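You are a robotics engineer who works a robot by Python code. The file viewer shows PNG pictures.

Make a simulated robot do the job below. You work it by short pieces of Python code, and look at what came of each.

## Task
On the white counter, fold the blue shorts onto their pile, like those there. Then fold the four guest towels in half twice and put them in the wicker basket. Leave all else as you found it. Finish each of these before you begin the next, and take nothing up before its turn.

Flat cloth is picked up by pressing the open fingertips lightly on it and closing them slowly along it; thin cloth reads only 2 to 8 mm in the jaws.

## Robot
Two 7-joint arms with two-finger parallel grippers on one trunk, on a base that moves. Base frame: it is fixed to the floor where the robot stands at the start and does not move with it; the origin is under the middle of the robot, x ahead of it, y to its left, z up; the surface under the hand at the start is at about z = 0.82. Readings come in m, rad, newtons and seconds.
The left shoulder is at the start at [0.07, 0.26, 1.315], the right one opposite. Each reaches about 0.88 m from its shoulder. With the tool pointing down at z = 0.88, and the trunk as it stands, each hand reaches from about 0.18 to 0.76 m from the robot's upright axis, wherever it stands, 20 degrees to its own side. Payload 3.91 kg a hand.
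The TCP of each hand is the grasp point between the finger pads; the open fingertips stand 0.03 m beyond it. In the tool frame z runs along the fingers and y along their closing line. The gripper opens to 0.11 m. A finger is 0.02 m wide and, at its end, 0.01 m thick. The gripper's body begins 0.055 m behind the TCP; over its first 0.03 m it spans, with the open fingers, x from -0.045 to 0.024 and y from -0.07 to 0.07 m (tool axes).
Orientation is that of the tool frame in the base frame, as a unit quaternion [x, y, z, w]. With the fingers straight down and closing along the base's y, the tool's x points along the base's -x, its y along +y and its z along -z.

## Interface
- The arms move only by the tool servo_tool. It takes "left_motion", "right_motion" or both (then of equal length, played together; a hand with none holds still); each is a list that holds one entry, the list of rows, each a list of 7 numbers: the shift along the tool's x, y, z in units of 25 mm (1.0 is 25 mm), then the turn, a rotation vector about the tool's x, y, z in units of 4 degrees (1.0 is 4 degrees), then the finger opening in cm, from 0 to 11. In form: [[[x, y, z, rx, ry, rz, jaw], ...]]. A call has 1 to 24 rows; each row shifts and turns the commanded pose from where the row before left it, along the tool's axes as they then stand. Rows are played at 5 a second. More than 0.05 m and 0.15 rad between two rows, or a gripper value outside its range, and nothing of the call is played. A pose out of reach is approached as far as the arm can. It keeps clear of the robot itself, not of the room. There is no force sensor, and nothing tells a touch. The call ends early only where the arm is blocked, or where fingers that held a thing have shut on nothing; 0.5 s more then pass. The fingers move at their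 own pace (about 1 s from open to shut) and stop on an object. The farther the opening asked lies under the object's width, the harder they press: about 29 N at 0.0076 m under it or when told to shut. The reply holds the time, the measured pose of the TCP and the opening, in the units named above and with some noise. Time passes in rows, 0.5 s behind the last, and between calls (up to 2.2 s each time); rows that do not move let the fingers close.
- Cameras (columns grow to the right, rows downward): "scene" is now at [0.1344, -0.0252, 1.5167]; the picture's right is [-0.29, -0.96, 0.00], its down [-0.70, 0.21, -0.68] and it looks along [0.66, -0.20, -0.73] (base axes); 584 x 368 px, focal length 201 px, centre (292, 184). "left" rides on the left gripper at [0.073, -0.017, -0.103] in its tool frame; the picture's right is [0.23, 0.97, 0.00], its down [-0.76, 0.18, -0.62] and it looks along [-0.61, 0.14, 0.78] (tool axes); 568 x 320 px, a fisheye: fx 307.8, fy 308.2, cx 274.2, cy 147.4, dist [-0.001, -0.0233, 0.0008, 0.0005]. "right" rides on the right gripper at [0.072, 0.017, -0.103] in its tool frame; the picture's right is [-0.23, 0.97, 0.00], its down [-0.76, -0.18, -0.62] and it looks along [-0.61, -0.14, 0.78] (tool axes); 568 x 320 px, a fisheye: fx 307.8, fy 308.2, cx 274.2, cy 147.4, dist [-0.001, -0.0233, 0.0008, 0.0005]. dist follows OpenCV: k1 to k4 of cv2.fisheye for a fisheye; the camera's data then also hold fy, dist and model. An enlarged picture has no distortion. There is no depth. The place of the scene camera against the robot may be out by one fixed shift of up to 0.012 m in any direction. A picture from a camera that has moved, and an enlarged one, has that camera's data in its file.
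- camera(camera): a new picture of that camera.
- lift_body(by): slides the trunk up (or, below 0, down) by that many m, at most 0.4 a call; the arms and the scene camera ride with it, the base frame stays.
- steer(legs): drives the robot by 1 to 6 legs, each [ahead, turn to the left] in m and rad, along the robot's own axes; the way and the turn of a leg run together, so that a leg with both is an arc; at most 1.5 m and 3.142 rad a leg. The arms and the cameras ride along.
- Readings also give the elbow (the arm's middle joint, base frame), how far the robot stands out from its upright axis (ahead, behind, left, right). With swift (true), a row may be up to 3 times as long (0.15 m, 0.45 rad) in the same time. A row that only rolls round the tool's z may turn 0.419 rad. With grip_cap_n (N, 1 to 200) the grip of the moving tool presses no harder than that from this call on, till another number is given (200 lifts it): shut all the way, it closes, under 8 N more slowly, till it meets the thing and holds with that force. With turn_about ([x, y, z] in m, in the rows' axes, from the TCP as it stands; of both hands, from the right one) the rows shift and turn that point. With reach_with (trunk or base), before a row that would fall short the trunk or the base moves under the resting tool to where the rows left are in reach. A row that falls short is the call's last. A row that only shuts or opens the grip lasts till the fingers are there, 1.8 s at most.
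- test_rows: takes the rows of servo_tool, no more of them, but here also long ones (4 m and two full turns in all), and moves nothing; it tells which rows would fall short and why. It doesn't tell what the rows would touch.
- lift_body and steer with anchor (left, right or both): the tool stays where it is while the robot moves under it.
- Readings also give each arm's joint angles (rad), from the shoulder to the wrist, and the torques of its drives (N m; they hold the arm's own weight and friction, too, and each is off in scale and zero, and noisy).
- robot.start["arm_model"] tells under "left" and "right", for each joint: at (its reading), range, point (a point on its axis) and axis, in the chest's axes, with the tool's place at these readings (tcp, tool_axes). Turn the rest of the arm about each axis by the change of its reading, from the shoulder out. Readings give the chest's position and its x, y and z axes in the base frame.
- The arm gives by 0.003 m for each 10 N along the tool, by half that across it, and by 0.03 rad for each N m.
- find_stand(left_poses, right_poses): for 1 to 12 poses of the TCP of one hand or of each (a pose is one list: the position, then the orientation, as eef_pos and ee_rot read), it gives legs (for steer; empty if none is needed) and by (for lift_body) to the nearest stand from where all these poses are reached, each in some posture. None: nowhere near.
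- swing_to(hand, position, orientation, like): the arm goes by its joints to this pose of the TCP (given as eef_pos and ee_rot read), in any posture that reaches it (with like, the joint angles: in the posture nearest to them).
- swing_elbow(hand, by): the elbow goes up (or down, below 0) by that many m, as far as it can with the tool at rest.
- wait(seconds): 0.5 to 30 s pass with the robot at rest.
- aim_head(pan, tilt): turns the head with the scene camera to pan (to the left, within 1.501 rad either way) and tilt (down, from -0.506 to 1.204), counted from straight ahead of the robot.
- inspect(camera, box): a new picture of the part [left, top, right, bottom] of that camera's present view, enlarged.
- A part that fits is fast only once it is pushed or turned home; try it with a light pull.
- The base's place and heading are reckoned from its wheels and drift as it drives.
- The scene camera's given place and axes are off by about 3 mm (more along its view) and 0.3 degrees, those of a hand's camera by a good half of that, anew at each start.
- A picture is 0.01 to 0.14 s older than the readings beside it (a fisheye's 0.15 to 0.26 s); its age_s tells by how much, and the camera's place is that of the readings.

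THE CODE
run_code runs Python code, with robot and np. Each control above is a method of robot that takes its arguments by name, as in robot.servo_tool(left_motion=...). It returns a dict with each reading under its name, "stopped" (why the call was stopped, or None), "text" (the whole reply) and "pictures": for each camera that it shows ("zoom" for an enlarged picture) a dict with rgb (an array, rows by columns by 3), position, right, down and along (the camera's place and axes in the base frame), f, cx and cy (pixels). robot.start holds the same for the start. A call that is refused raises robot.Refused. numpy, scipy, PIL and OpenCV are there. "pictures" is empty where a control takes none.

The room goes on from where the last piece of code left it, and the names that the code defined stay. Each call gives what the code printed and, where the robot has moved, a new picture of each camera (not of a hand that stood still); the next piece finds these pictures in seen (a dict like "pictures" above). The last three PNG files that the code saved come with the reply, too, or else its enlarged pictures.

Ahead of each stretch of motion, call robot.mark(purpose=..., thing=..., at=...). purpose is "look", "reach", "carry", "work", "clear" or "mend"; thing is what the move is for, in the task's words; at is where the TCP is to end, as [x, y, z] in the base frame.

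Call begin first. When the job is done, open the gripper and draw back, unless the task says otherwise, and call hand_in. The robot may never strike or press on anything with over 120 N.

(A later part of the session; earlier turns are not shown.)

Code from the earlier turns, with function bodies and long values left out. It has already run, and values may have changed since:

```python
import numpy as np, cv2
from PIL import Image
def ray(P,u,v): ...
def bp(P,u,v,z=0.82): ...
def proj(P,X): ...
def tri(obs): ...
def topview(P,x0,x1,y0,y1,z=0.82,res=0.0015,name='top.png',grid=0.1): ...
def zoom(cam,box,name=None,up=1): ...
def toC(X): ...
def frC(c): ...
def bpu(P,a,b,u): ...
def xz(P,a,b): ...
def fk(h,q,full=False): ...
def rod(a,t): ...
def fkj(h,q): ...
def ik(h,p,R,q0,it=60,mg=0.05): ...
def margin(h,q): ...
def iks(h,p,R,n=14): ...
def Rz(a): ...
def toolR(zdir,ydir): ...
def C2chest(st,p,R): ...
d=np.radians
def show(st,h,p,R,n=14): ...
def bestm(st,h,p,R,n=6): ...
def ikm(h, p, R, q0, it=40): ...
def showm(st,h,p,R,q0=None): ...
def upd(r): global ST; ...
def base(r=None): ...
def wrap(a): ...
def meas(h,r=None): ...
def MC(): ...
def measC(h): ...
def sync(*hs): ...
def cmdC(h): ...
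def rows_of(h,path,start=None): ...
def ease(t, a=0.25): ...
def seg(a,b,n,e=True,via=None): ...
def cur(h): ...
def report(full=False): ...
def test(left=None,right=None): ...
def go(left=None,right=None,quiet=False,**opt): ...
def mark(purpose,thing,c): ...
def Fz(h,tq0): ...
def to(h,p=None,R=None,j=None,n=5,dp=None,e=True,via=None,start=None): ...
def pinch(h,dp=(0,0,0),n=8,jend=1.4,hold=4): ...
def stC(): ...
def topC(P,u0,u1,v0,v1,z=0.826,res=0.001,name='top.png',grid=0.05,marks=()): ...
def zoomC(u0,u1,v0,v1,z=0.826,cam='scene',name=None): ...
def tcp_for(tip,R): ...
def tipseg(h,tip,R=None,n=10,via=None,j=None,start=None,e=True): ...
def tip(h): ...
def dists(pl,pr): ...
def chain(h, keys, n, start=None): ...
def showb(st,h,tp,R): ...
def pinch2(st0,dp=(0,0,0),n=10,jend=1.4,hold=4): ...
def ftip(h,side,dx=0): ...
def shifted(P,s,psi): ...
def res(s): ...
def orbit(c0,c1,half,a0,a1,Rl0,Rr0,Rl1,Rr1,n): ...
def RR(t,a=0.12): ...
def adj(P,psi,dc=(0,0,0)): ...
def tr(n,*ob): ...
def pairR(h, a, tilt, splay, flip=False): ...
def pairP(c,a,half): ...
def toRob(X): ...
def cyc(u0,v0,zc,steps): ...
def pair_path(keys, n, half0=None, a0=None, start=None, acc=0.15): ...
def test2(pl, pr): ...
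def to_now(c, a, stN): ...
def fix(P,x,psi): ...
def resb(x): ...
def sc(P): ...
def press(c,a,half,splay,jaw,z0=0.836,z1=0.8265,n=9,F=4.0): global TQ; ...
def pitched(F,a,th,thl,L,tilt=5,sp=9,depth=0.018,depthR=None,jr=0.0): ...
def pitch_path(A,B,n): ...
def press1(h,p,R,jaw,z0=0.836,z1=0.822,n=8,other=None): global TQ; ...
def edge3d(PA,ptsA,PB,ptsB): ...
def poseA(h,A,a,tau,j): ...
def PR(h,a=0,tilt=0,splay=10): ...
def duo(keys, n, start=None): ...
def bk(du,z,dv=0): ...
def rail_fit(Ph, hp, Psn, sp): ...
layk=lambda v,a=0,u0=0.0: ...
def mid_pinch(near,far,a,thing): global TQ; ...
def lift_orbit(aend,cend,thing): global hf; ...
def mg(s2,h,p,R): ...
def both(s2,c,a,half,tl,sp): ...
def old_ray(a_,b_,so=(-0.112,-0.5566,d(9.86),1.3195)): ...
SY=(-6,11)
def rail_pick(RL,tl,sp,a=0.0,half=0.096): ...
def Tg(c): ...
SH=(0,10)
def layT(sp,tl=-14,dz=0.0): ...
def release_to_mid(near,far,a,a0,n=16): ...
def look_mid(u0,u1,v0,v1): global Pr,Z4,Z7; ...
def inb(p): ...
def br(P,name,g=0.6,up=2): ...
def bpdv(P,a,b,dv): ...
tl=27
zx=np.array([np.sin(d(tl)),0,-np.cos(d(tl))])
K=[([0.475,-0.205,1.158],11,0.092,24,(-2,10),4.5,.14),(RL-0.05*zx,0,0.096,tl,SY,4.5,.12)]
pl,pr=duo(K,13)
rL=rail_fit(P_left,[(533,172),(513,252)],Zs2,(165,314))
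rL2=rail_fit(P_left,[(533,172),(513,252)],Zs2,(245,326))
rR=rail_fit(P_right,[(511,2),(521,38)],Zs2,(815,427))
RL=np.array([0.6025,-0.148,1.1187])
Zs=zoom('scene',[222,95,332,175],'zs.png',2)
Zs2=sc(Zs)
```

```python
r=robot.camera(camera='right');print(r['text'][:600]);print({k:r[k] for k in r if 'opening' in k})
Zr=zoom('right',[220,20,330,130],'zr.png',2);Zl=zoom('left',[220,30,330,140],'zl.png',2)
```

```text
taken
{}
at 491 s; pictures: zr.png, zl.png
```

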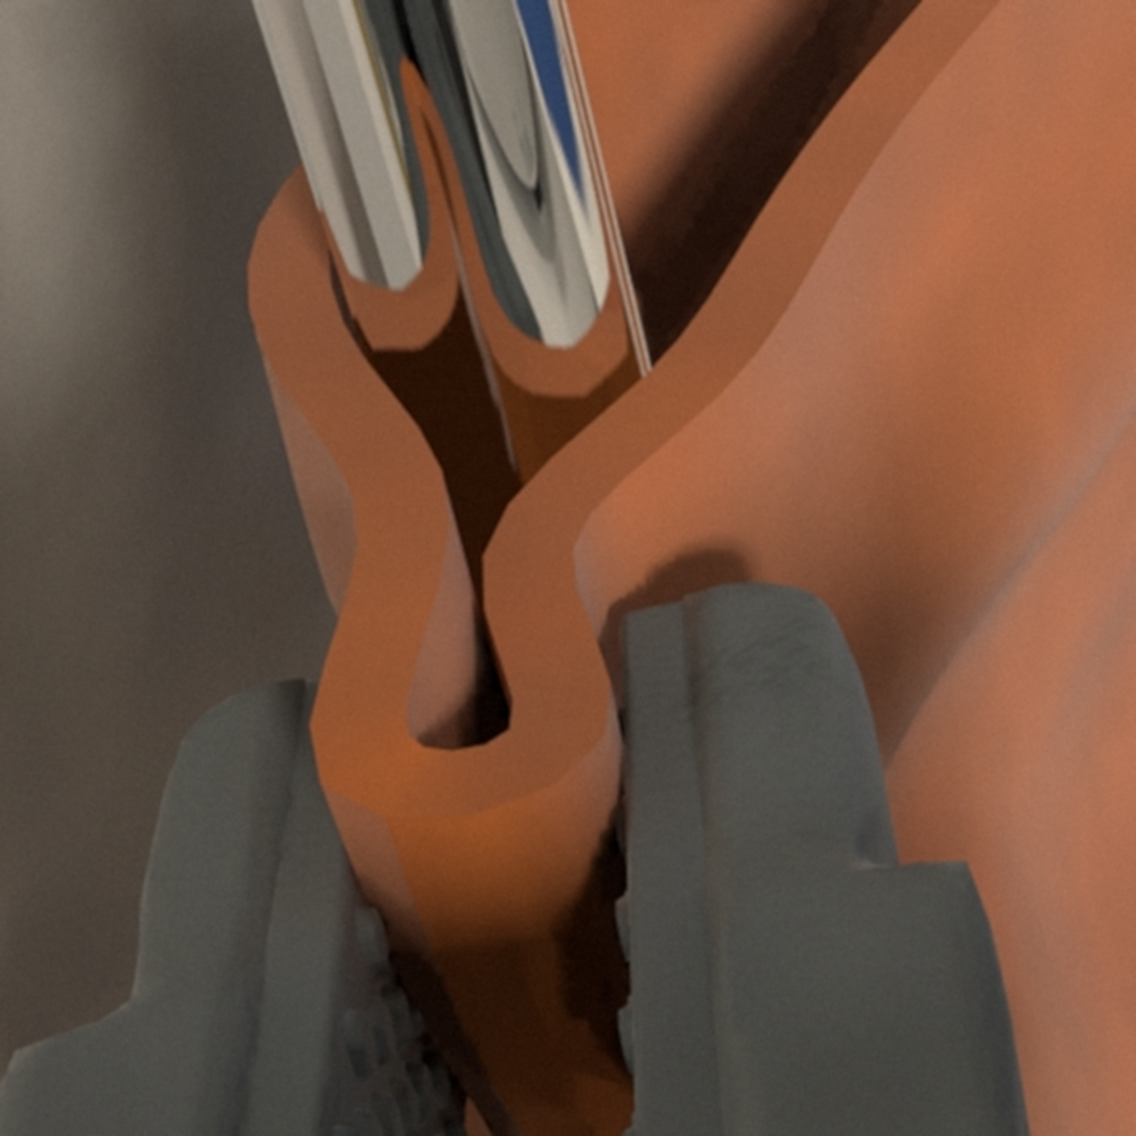

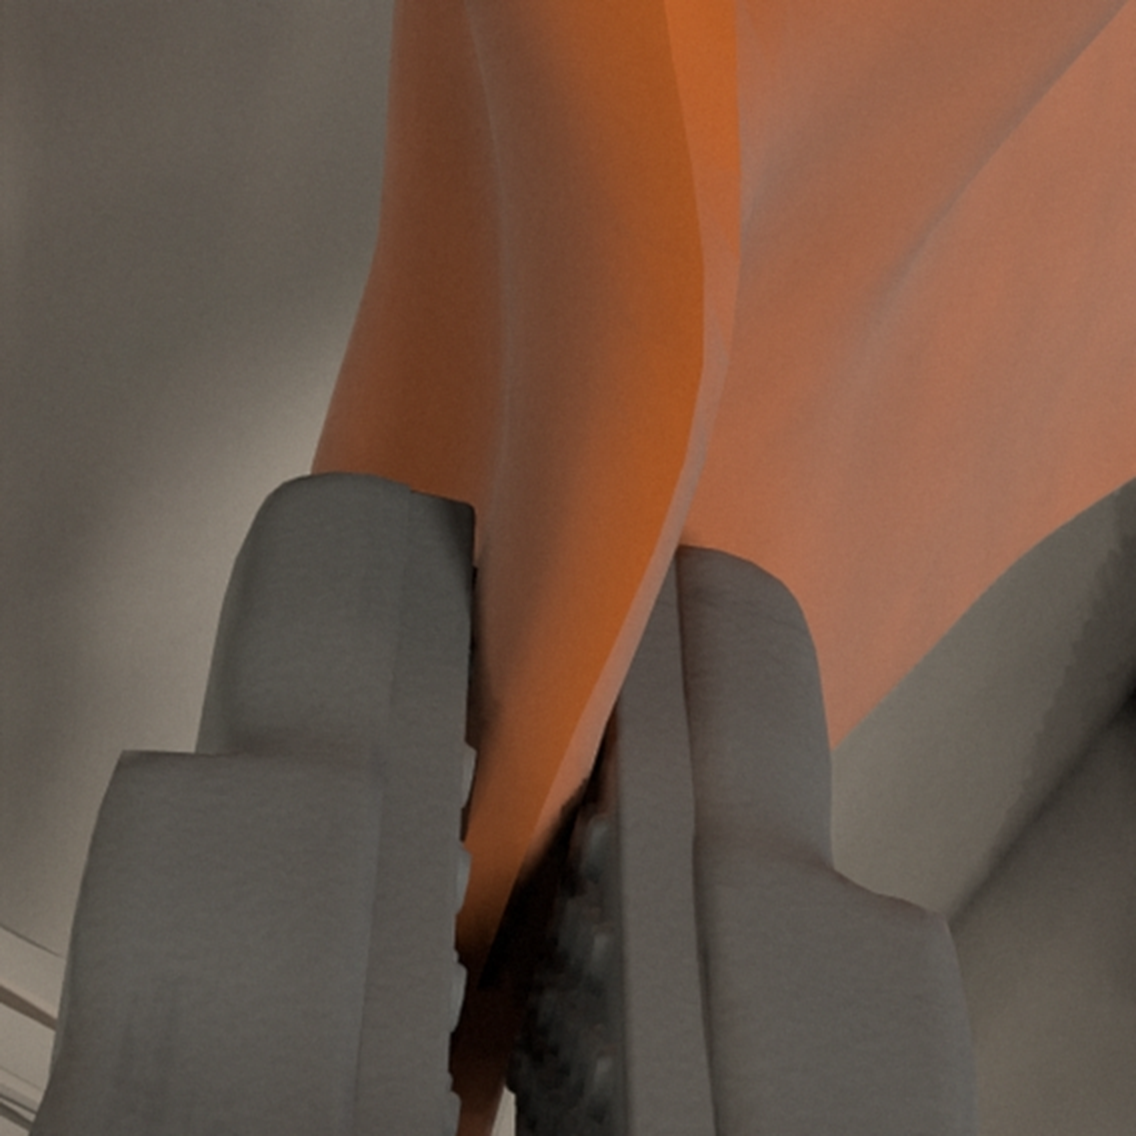

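```python
aG=np.degrees(stC()[2])-9.2;hang=Tg([0.24,-0.44,1.025]);print(aG,hang)
mark('carry','orange guest towel',np.array(hang)+[0,0,0.03])
K=[([0.576,-0.150,1.20],1,0.0965,28,SY,0,.065),([0.505,-0.168,1.245],2.5,0.097,27,(-5,11),0,.09),([0.41,-0.20,1.225],4.5,0.098,21,(-4,11),0,.10),([0.305,-0.243,1.135],7,0.099,11,(-2,10),0,.14),(hang,aG,0.100,0,SH,0,.15)]
print([round(both(stC(),*k[:5]),2) for k in K])
pl,pr=duo(K,24)
if test2(pl,pr): go(pl,pr)
P=robot.camera(camera='scene')['pictures']['scene']
Zs=zoom('scene',[200,170,380,330],'zs.png',2)
for c in ['left','right']:
    P=robot.camera(camera=c)['pictures'][c]
    im=Image.fromarray(P['rgb']);im.resize((im.width*2,im.height*2),Image.LANCZOS).save(c+'_n.png');globals()['P_'+c]=P
```

```text
8.690414754541465 [np.float64(0.21965921054195298), np.float64(-0.27638976586197633), 1.025]
[np.float64(0.35), np.float64(0.4), np.float64(0.39), np.float64(0.35), np.float64(0.19)]
every row is in reach
left C [ 0.2044 -0.1745  1.0553] err mm [-0.2  3.   0.3] rot 0.4 open 0.0049 q [ 1.88  0.38 -2.    2.33 -1.14  0.01 -1.42] el [0.17 0.04 1.42]
right C [ 0.2352 -0.3778  1.055 ] err mm [-0.4  2.5  0.5] rot 0.4 open 0.0108 q [ 1.83  0.13 -1.89  2.31 -1.06 -0.12  2.29] el [ 0.39 -0.58  1.4 ]
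t 496.3 chest z 1.3189 stopped None
at 497 s; pictures: scene, right, left, zs.png, left_n.png, right_n.png
```

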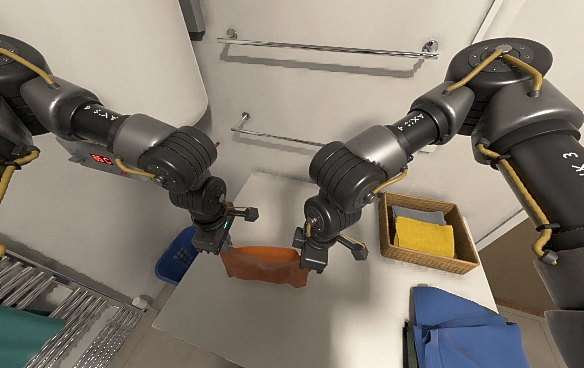

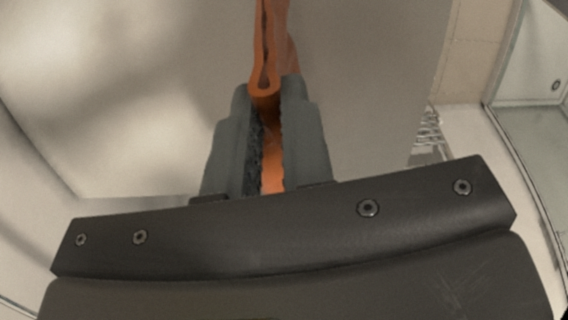

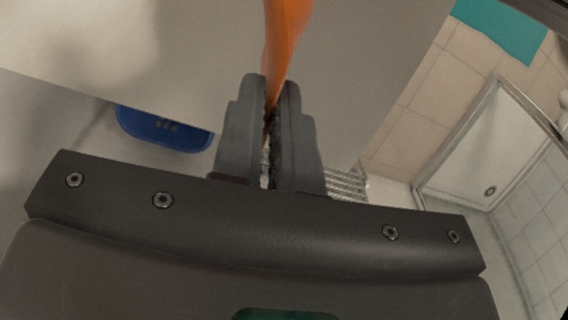

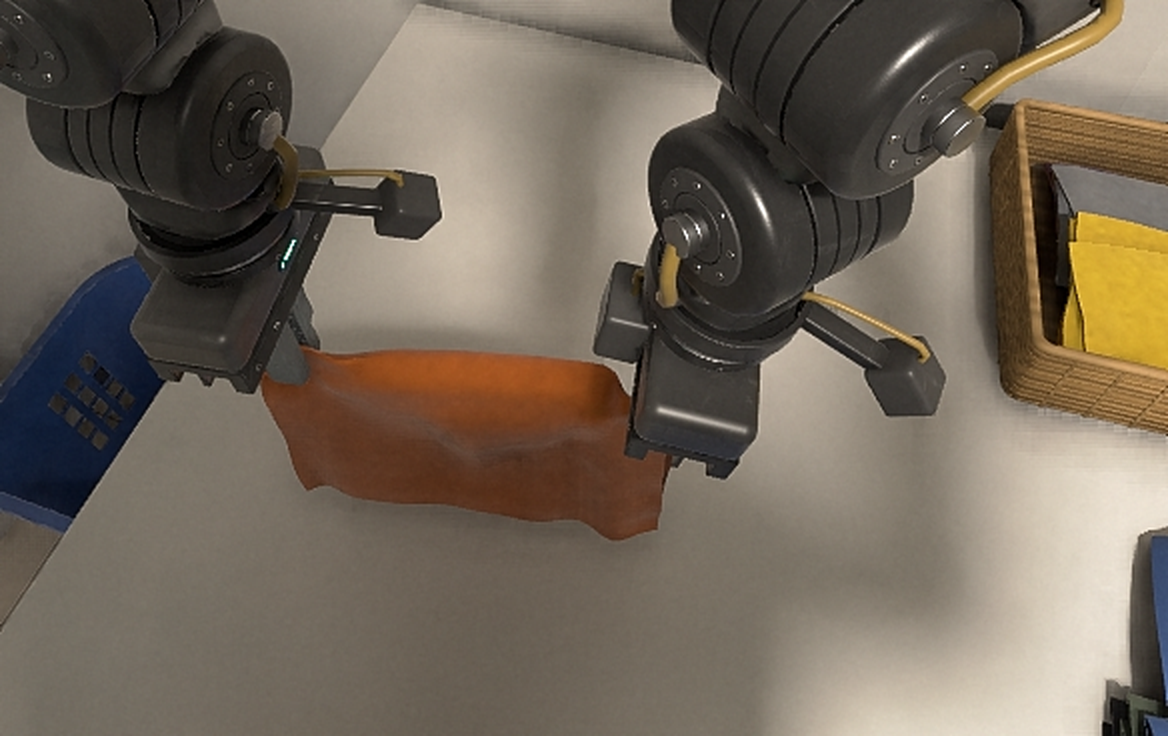

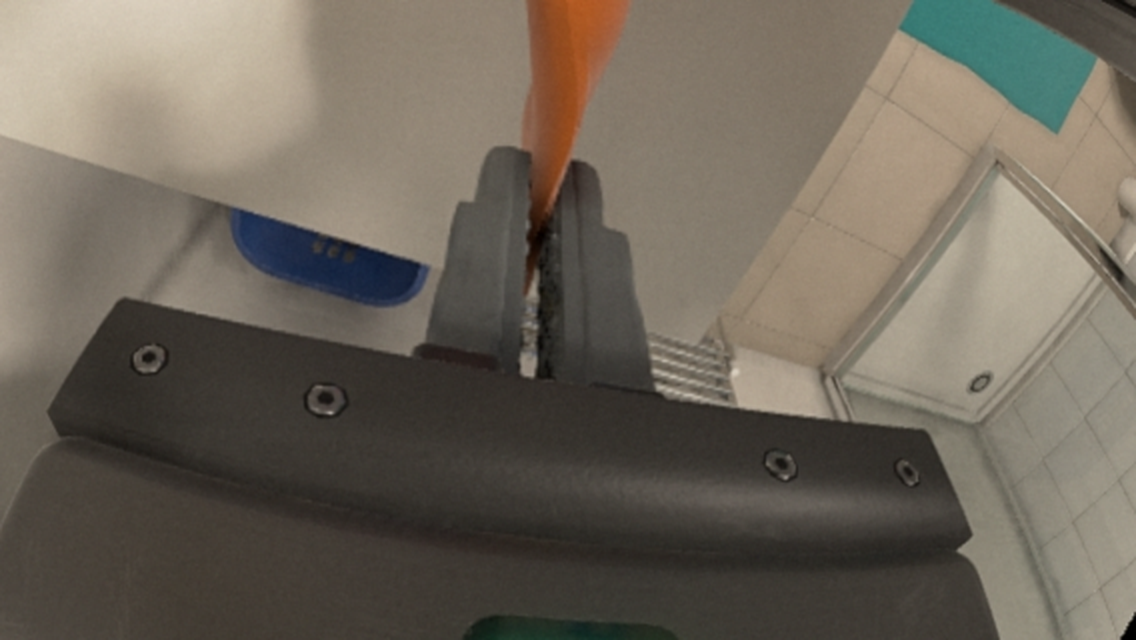

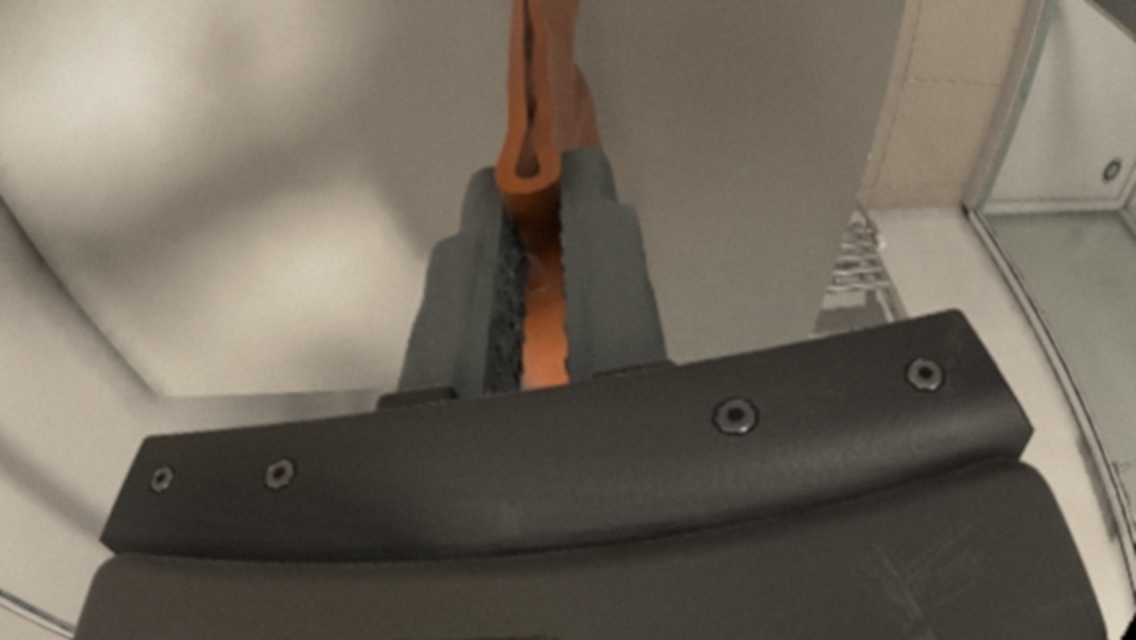

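```python
Zs=zoom('scene',[212,228,320,296]);br(Zs,'zs.png',0.7);Zs2=sc(Zs)
Zr=zoom('right',[215,0,325,110]);br(Zr,'zr.png',0.7)
print(tip('left'),tip('right'))
KL=layT(SH,-13,0.002);print([np.round(k[0],3) for k in KL],[round(both(stC(),*k[:5]),2) for k in KL])
pl,pr=duo(KL,17);print(test2(pl,pr))
```

```text
[ 0.2043 -0.1747  1.0253] [ 0.2344 -0.3726  1.0255]
[array([ 0.234, -0.274,  0.996]), array([ 0.282, -0.267,  0.957]), array([ 0.341, -0.258,  0.9  ]), array([ 0.386, -0.251,  0.857]), array([ 0.4  , -0.249,  0.839])] [np.float64(0.28), np.float64(0.4), np.float64(0.38), np.float64(0.36), np.float64(0.33)]
every row is in reach
True
at 497 s; pictures: scene, zs.png, zr.png
```

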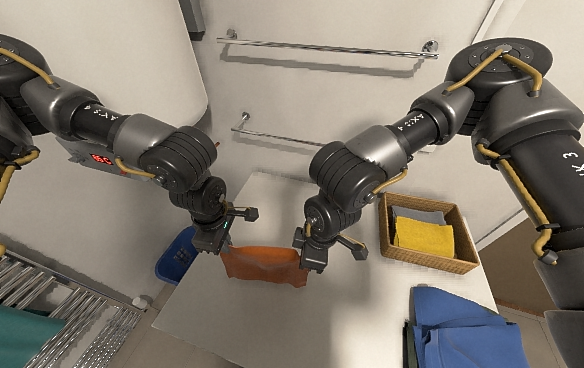

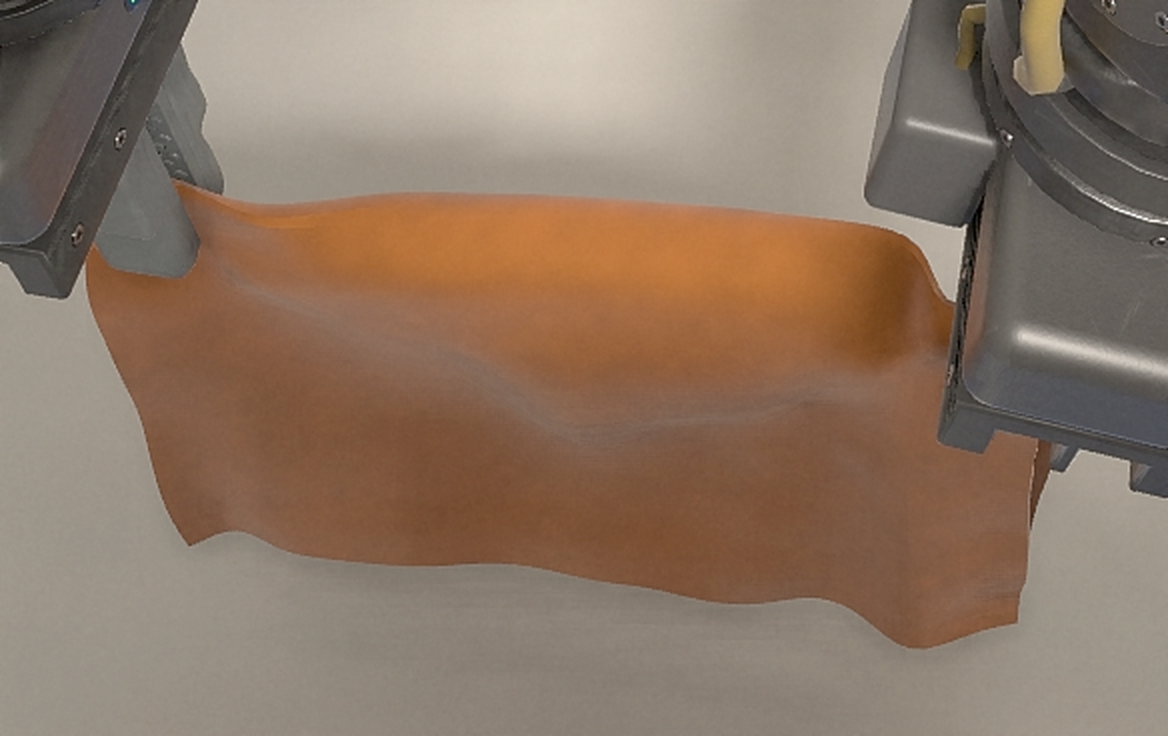

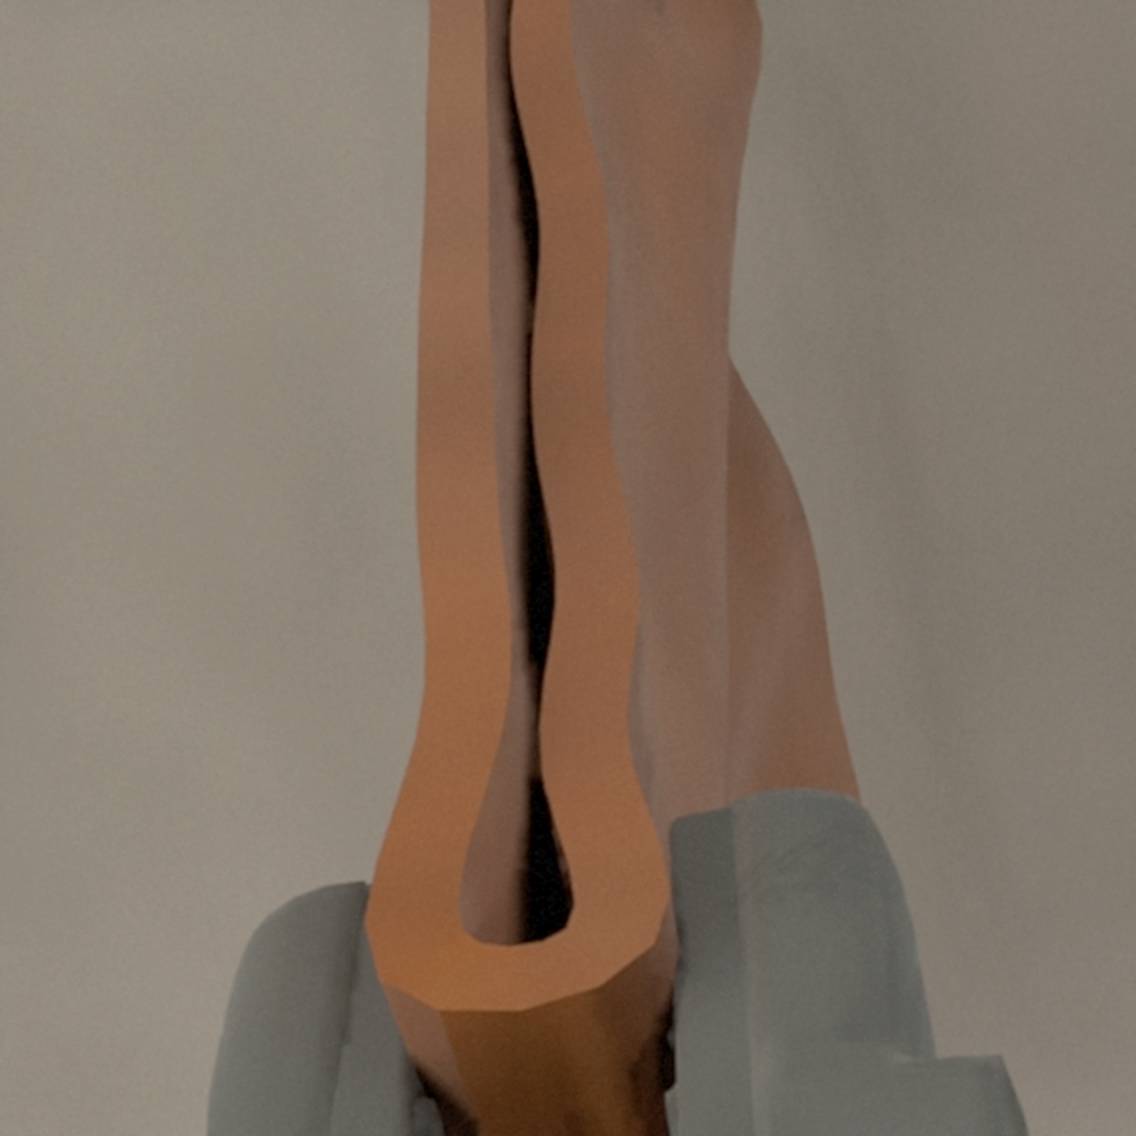

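```python
hg=0.102;KL=layT(SH,-13,0.002)
mark('work','orange guest towel',np.array(KL[-1][0])+[0,0,0.03])
pl,pr=duo(KL,17)
if test2(pl,pr): go(pl,pr)
Z4=zoomC(0.17,0.47,-0.43,-0.09,z=0.83);br(Z4,'zs.png',0.7);topC(sc(Z4),0.14,0.50,-0.45,-0.07,z=0.826,res=0.0005,name='top.png')
Zr=zoom('right',[215,0,515,220]);br(Zr,'zr.png',0.7)
```

```text
every row is in reach
left C [ 0.3913 -0.1451  0.8686] err mm [-0.3  1.8  0.4] rot 0.4 open 0.0049 q [ 1.45 -0.02 -2.3   0.9  -1.05  0.5  -2.29] el [ 0.24 -0.09  1.25]
right C [ 0.4231 -0.352   0.8682] err mm [-0.1  1.7  0.4] rot 0.2 open 0.011 q [ 1.44  0.11 -2.12  1.18 -0.88  0.34  1.33] el [ 0.4  -0.57  1.25]
t 501.2 chest z 1.3183 stopped None
at 501 s; pictures: scene, right, left, zs.png, top.png, zr.png
```

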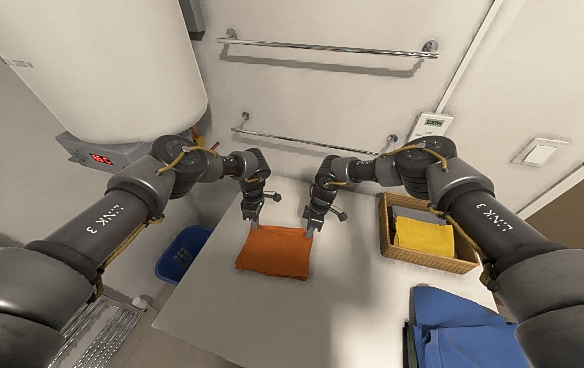

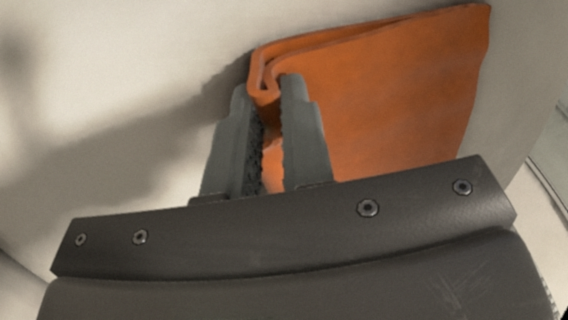

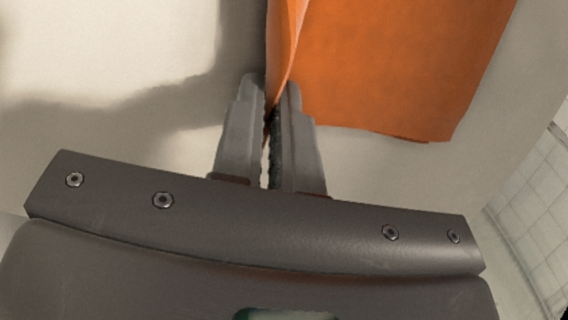

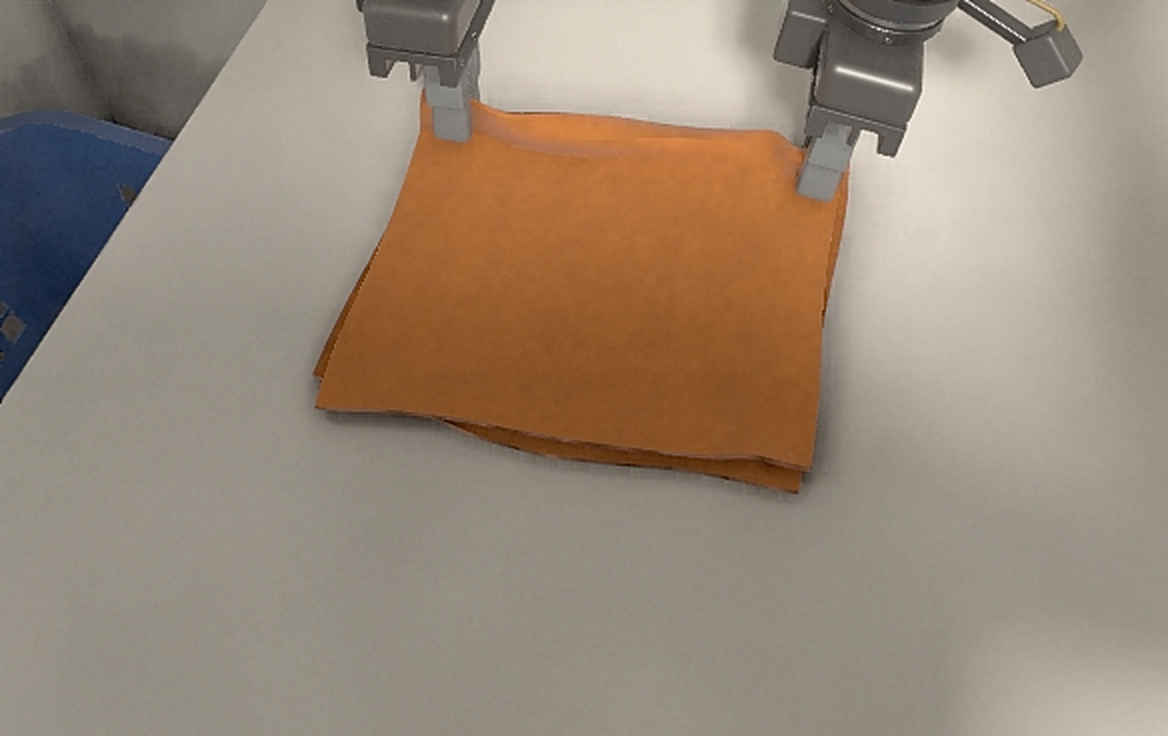

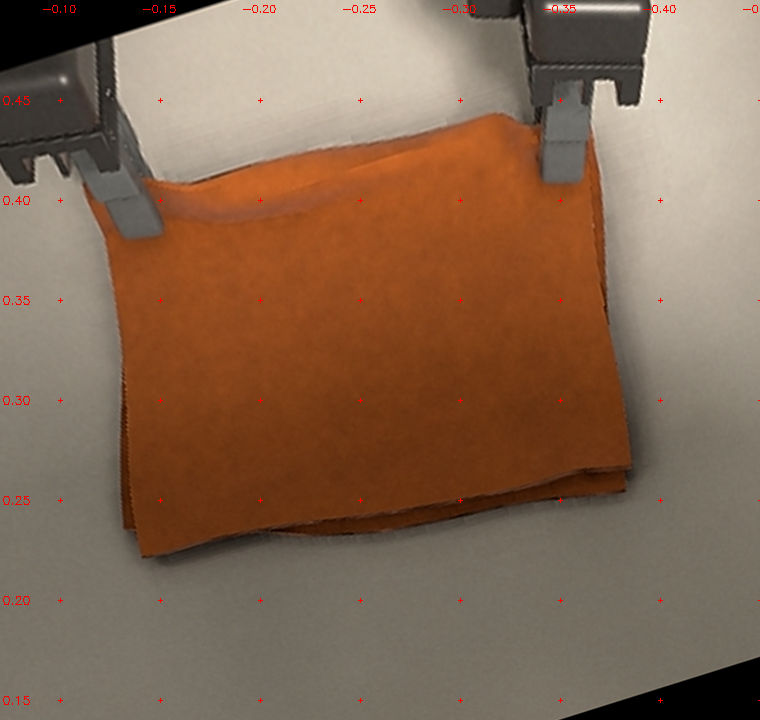

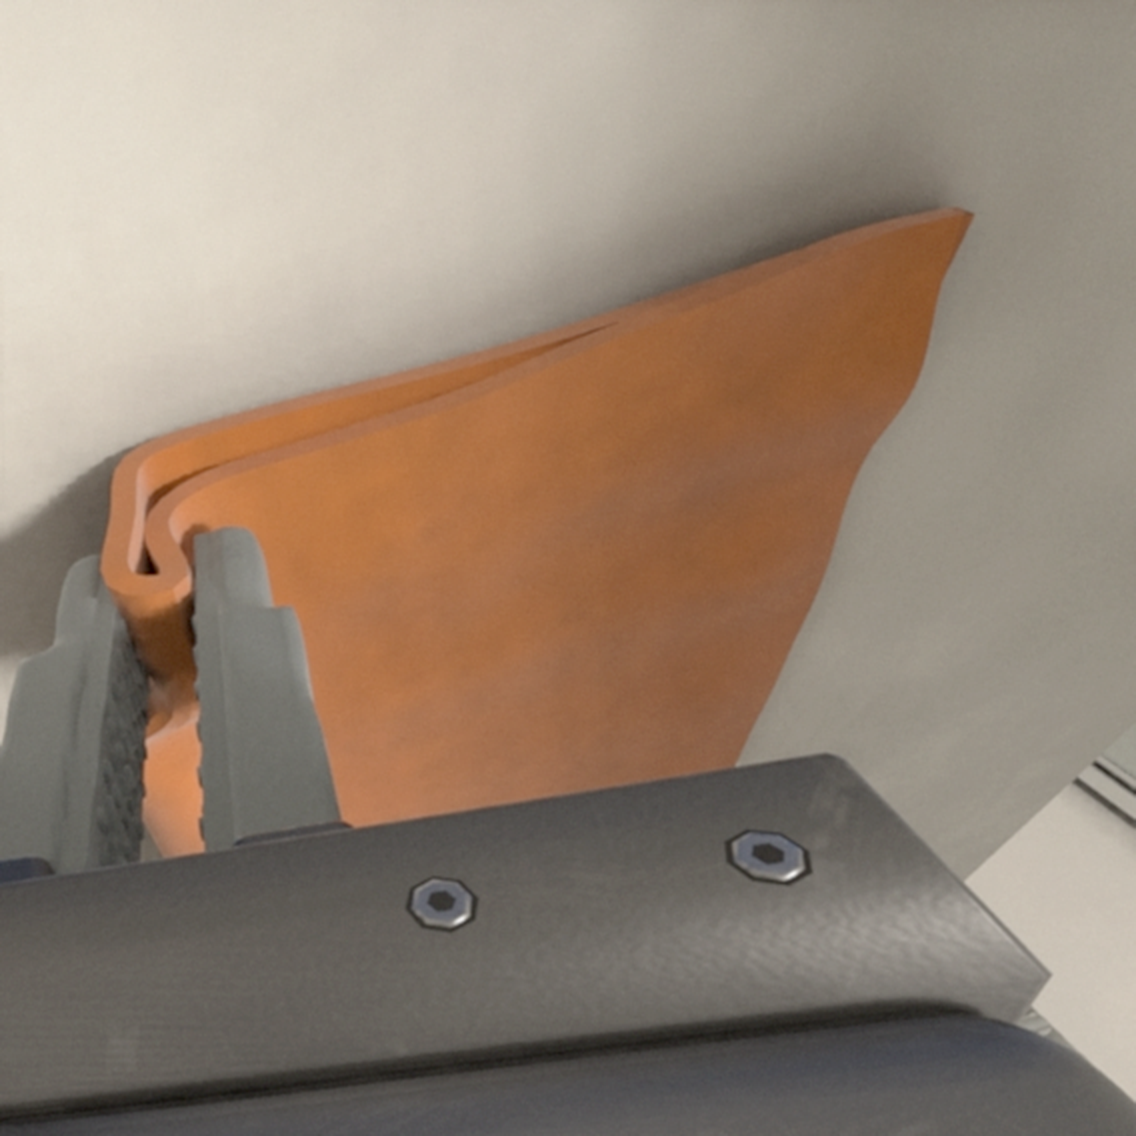

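```python
near=[0.259,-0.263];far=[0.407,-0.243];a2=98
mark('reach','orange guest towel',[0.333,-0.253,0.915])
pl,pr=release_to_mid(near,far,a2,aG)
if test2(pl,pr): go(pl,pr)
look_mid(0.17,0.47,-0.43,-0.09)
```

```text
every row is in reach
left C [ 0.2555 -0.2612  0.9163] err mm [-0.9  2.2  1.4] rot 0.2 open 0.049 q [ 1.46  0.12 -1.96  1.94 -1.23 -0.33  0.05] el [ 0.23 -0.05  1.26]
right C [ 0.408  -0.2408  0.9149] err mm [-0.1  2.  -0.1] rot 0.5 open 0.049 q [ 1.51 -0.27 -2.15  0.92 -1.08  0.31 -0.12] el [ 0.34 -0.44  1.28]
t 505.7 chest z 1.3185 stopped None
at 506 s; pictures: scene, right, left, top.png, tl.png, tr.png
```

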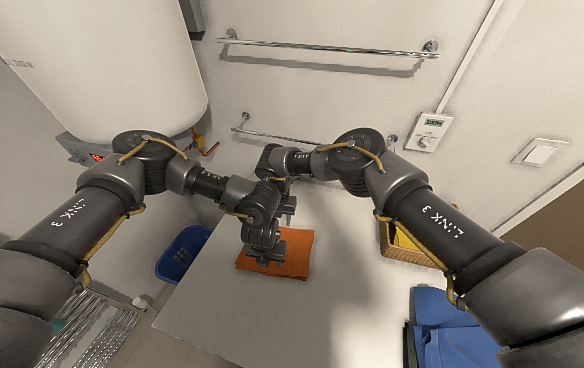

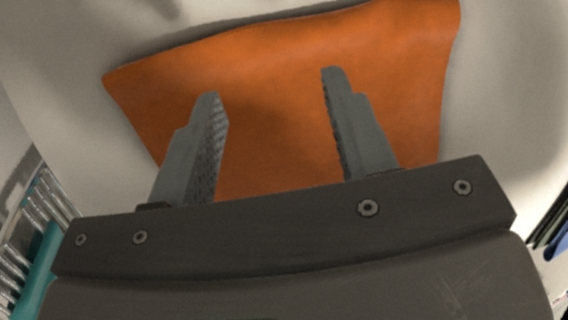

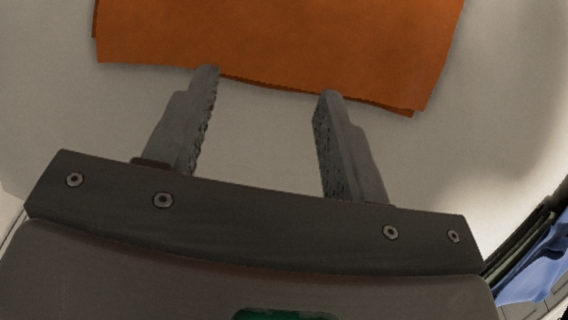

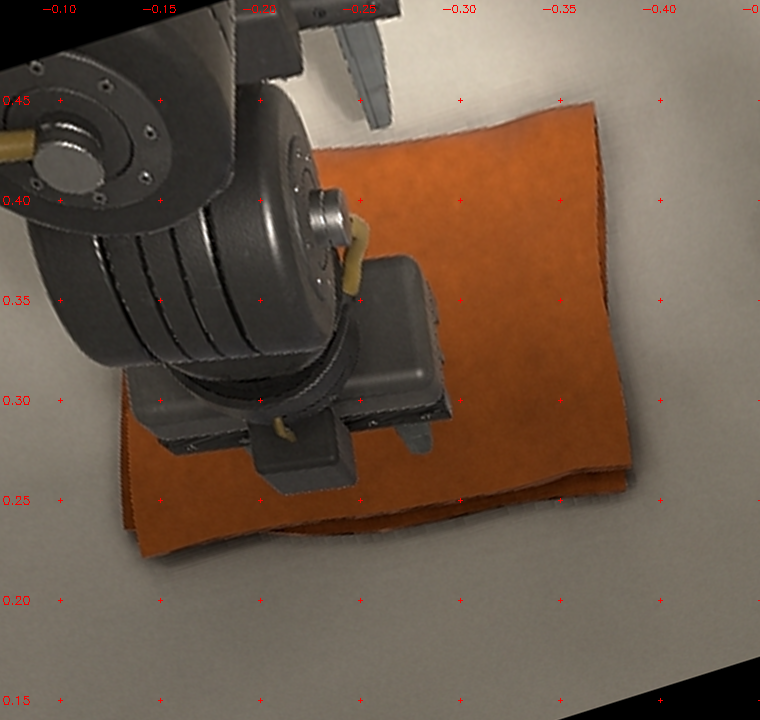

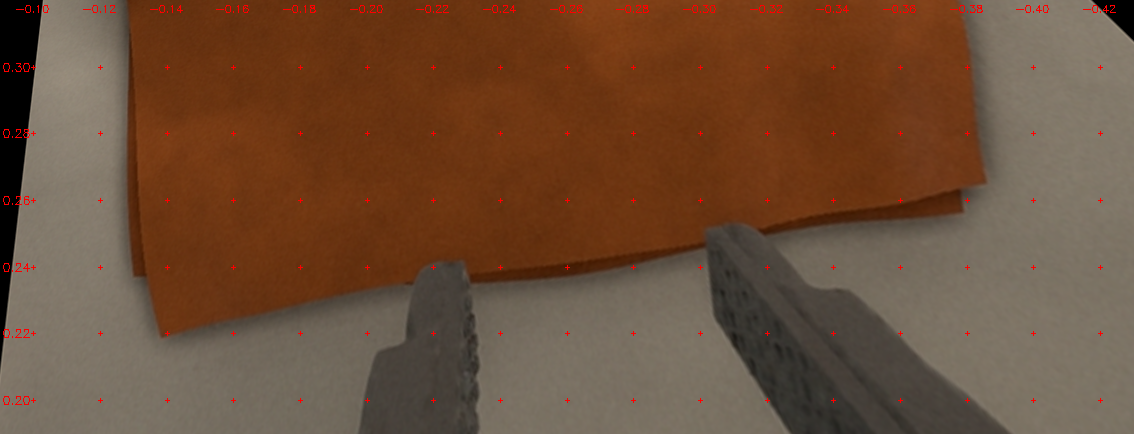

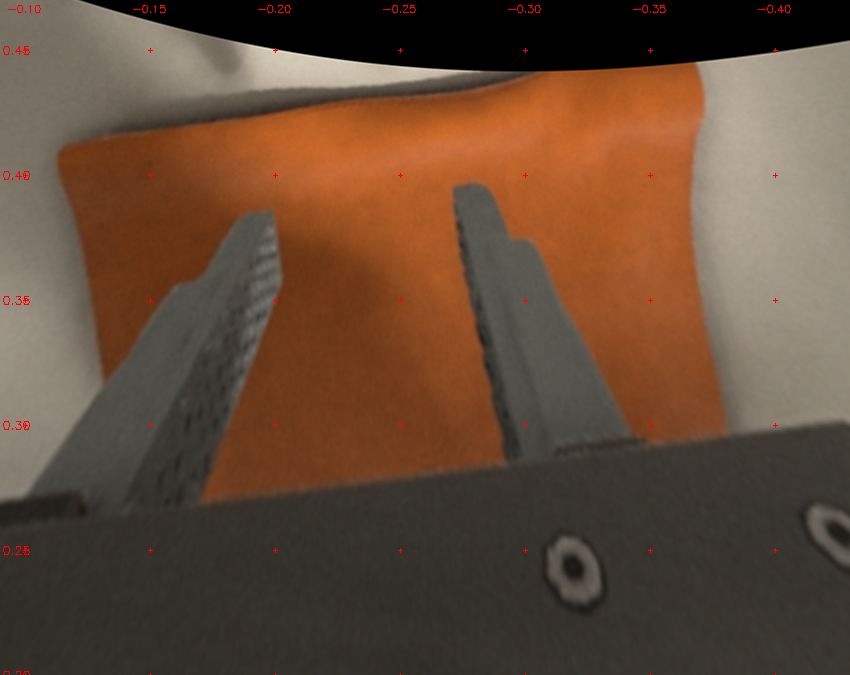

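```python
near=[0.2595,-0.261];far=[0.409,-0.2425];a2=97
ok=mid_pinch(near,far,a2,'orange guest towel');print(ok)
Zs=zoomC(0.17,0.47,-0.43,-0.09,z=0.84);br(Zs,'zs.png',0.7)
Zr=zoom('right',[150,0,400,180]);br(Zr,'zr.png',0.7)
Zl=zoom('left',[150,0,400,180]);br(Zl,'zl.png',0.7)
```

```text
every row is in reach
F [4.1 5. ] give [1.3 1.8]
left C [ 0.2564 -0.2598  0.8586] err mm [-0.5  1.5  2.7] rot 0.2 open 0.0082 q [ 1.34  0.12 -2.02  1.8  -1.14 -0.42 -0.1 ] el [ 0.22 -0.05  1.22]
right C [ 0.4098 -0.2404  0.8582] err mm [-0.2  2.   2.2] rot 0.3 open 0.0084 q [ 1.35 -0.34 -2.21  0.66 -1.05  0.33 -0.23] el [ 0.31 -0.43  1.23]
t 517.7 chest z 1.3192 stopped None
True
at 518 s; pictures: scene, right, left, zs.png, zr.png, zl.png
```

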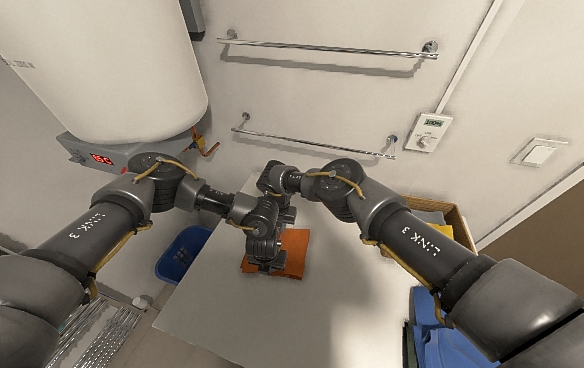

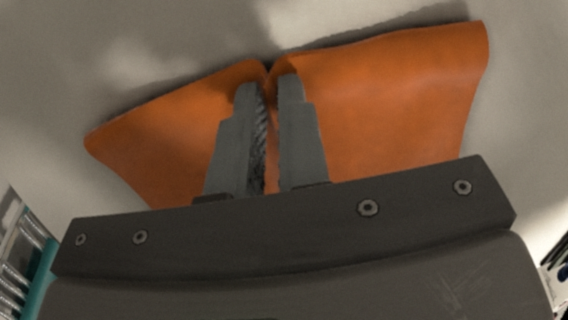

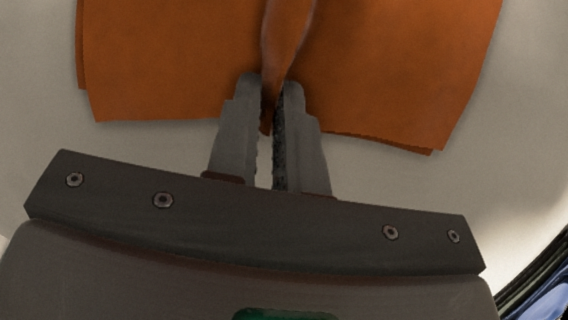

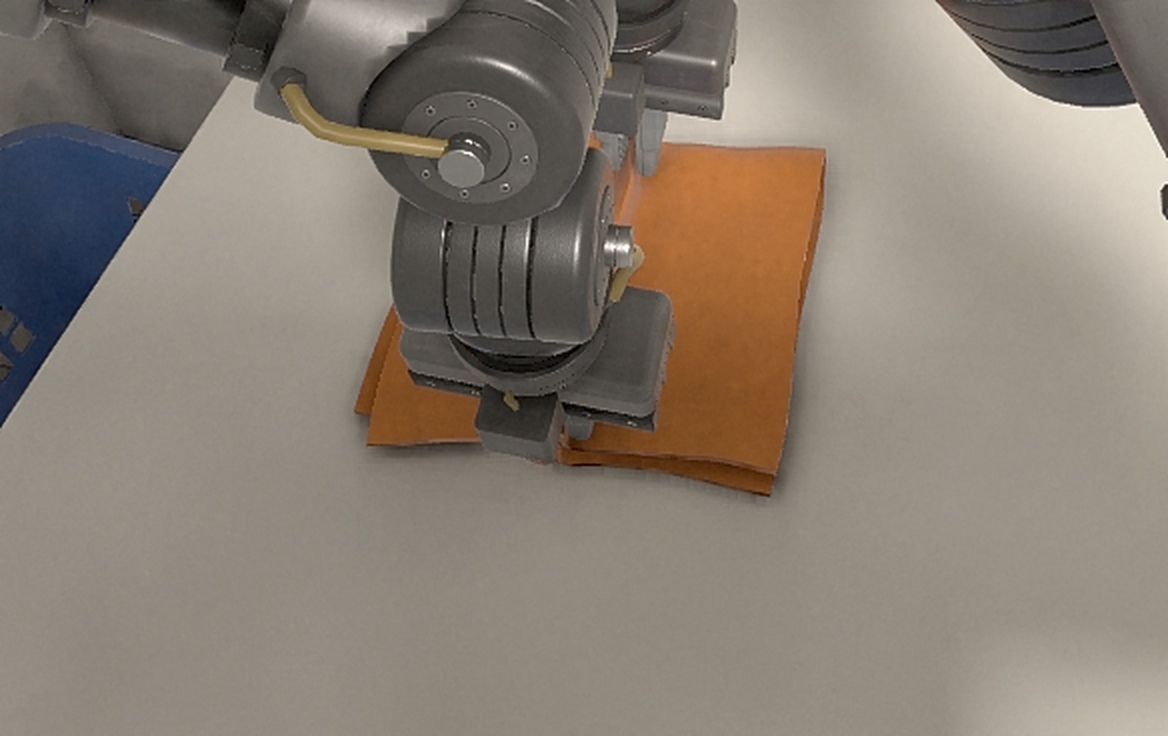

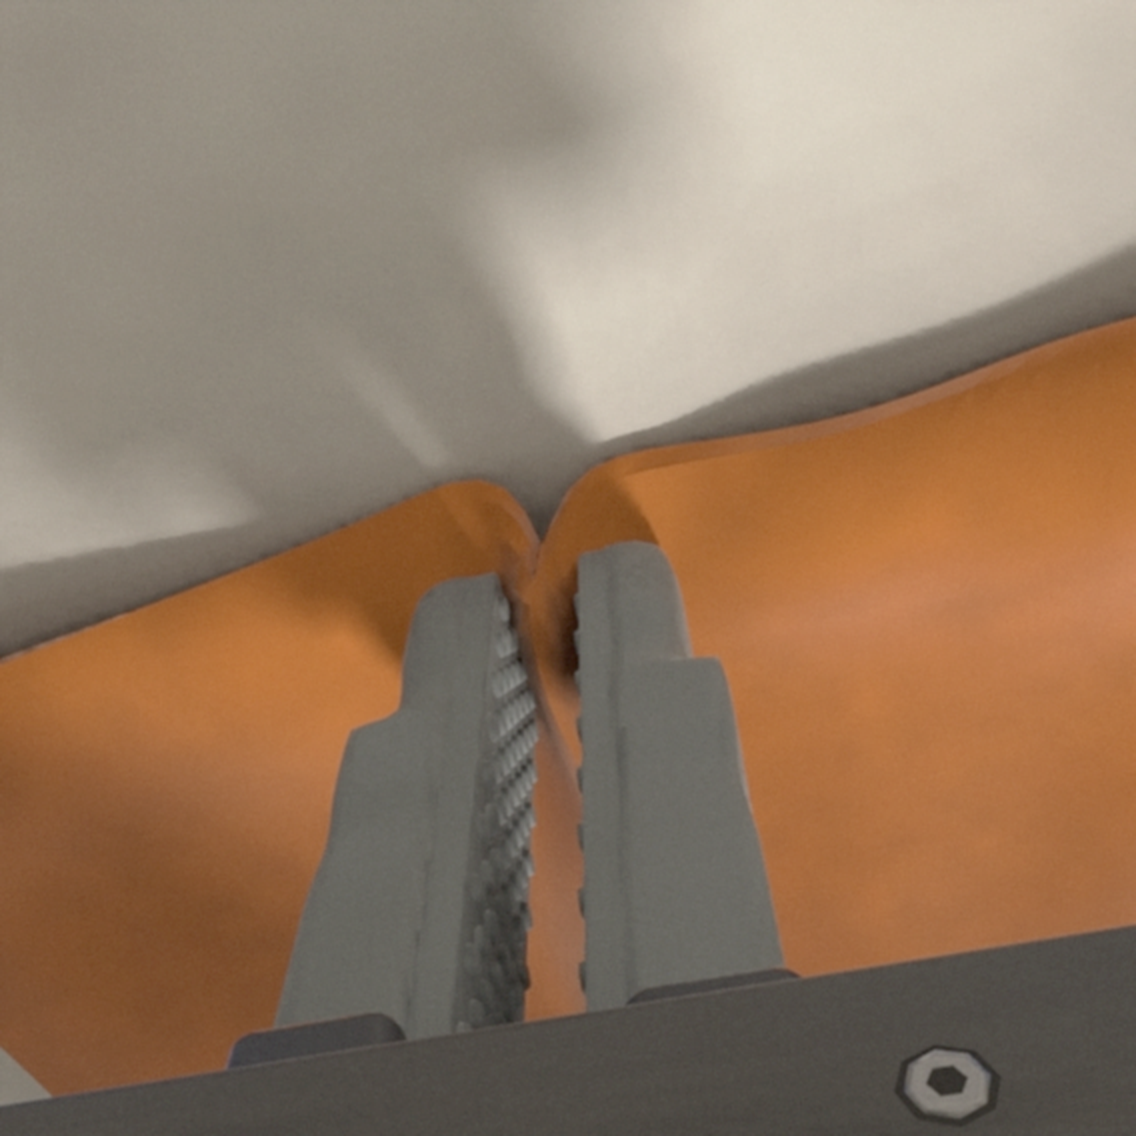

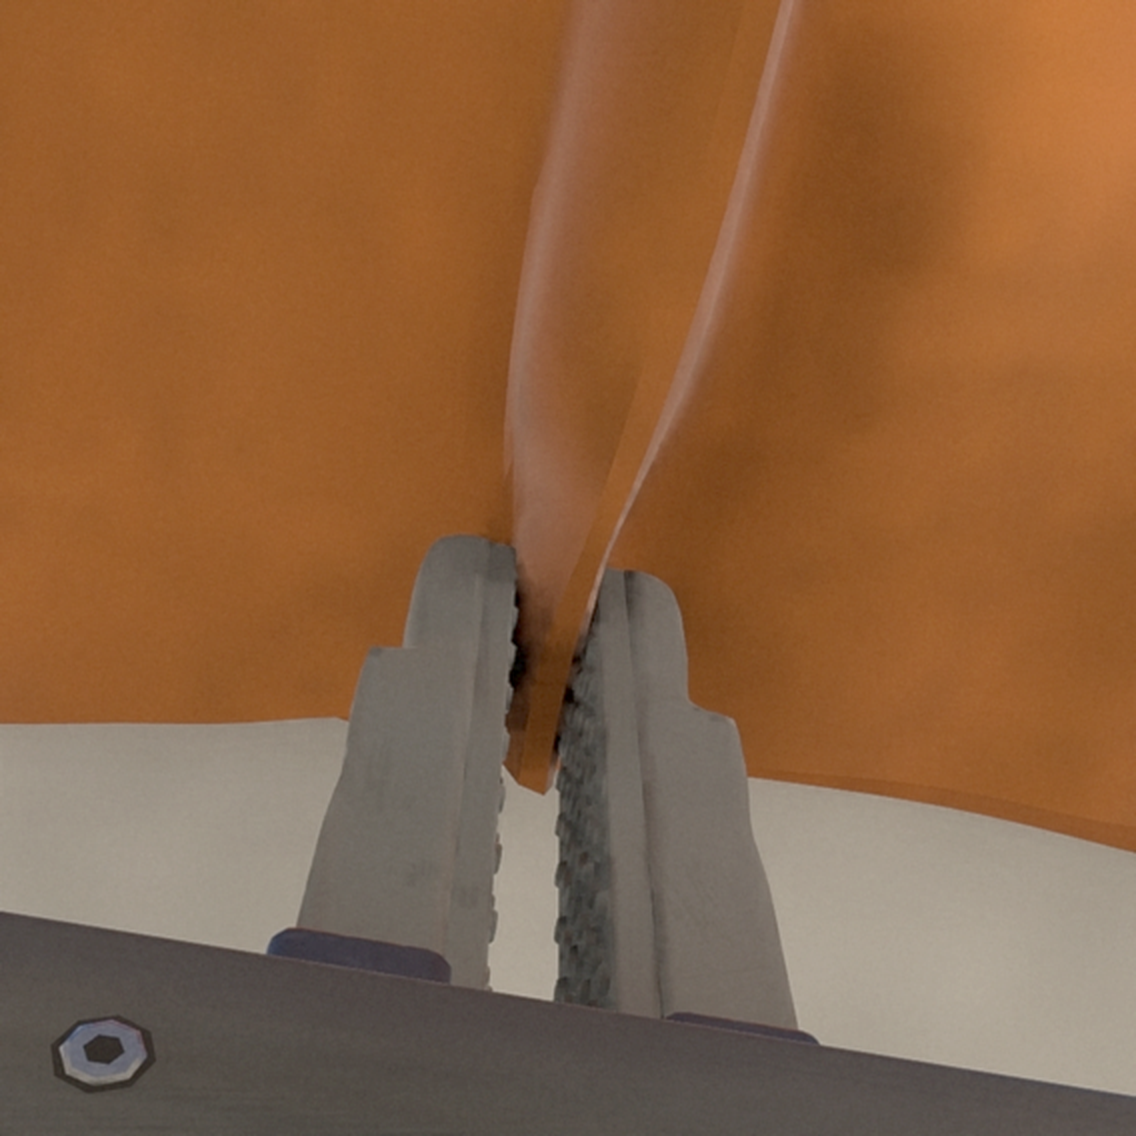

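```python
Zs5=zoomC(0.22,0.27,-0.30,-0.22,z=0.835);br(Zs5,'zs.png',0.6)
topC(sc(Zs),0.14,0.50,-0.45,-0.07,z=0.826,res=0.0005,name='top.png')
```

```text
at 518 s; pictures: zs.png, top.png
```

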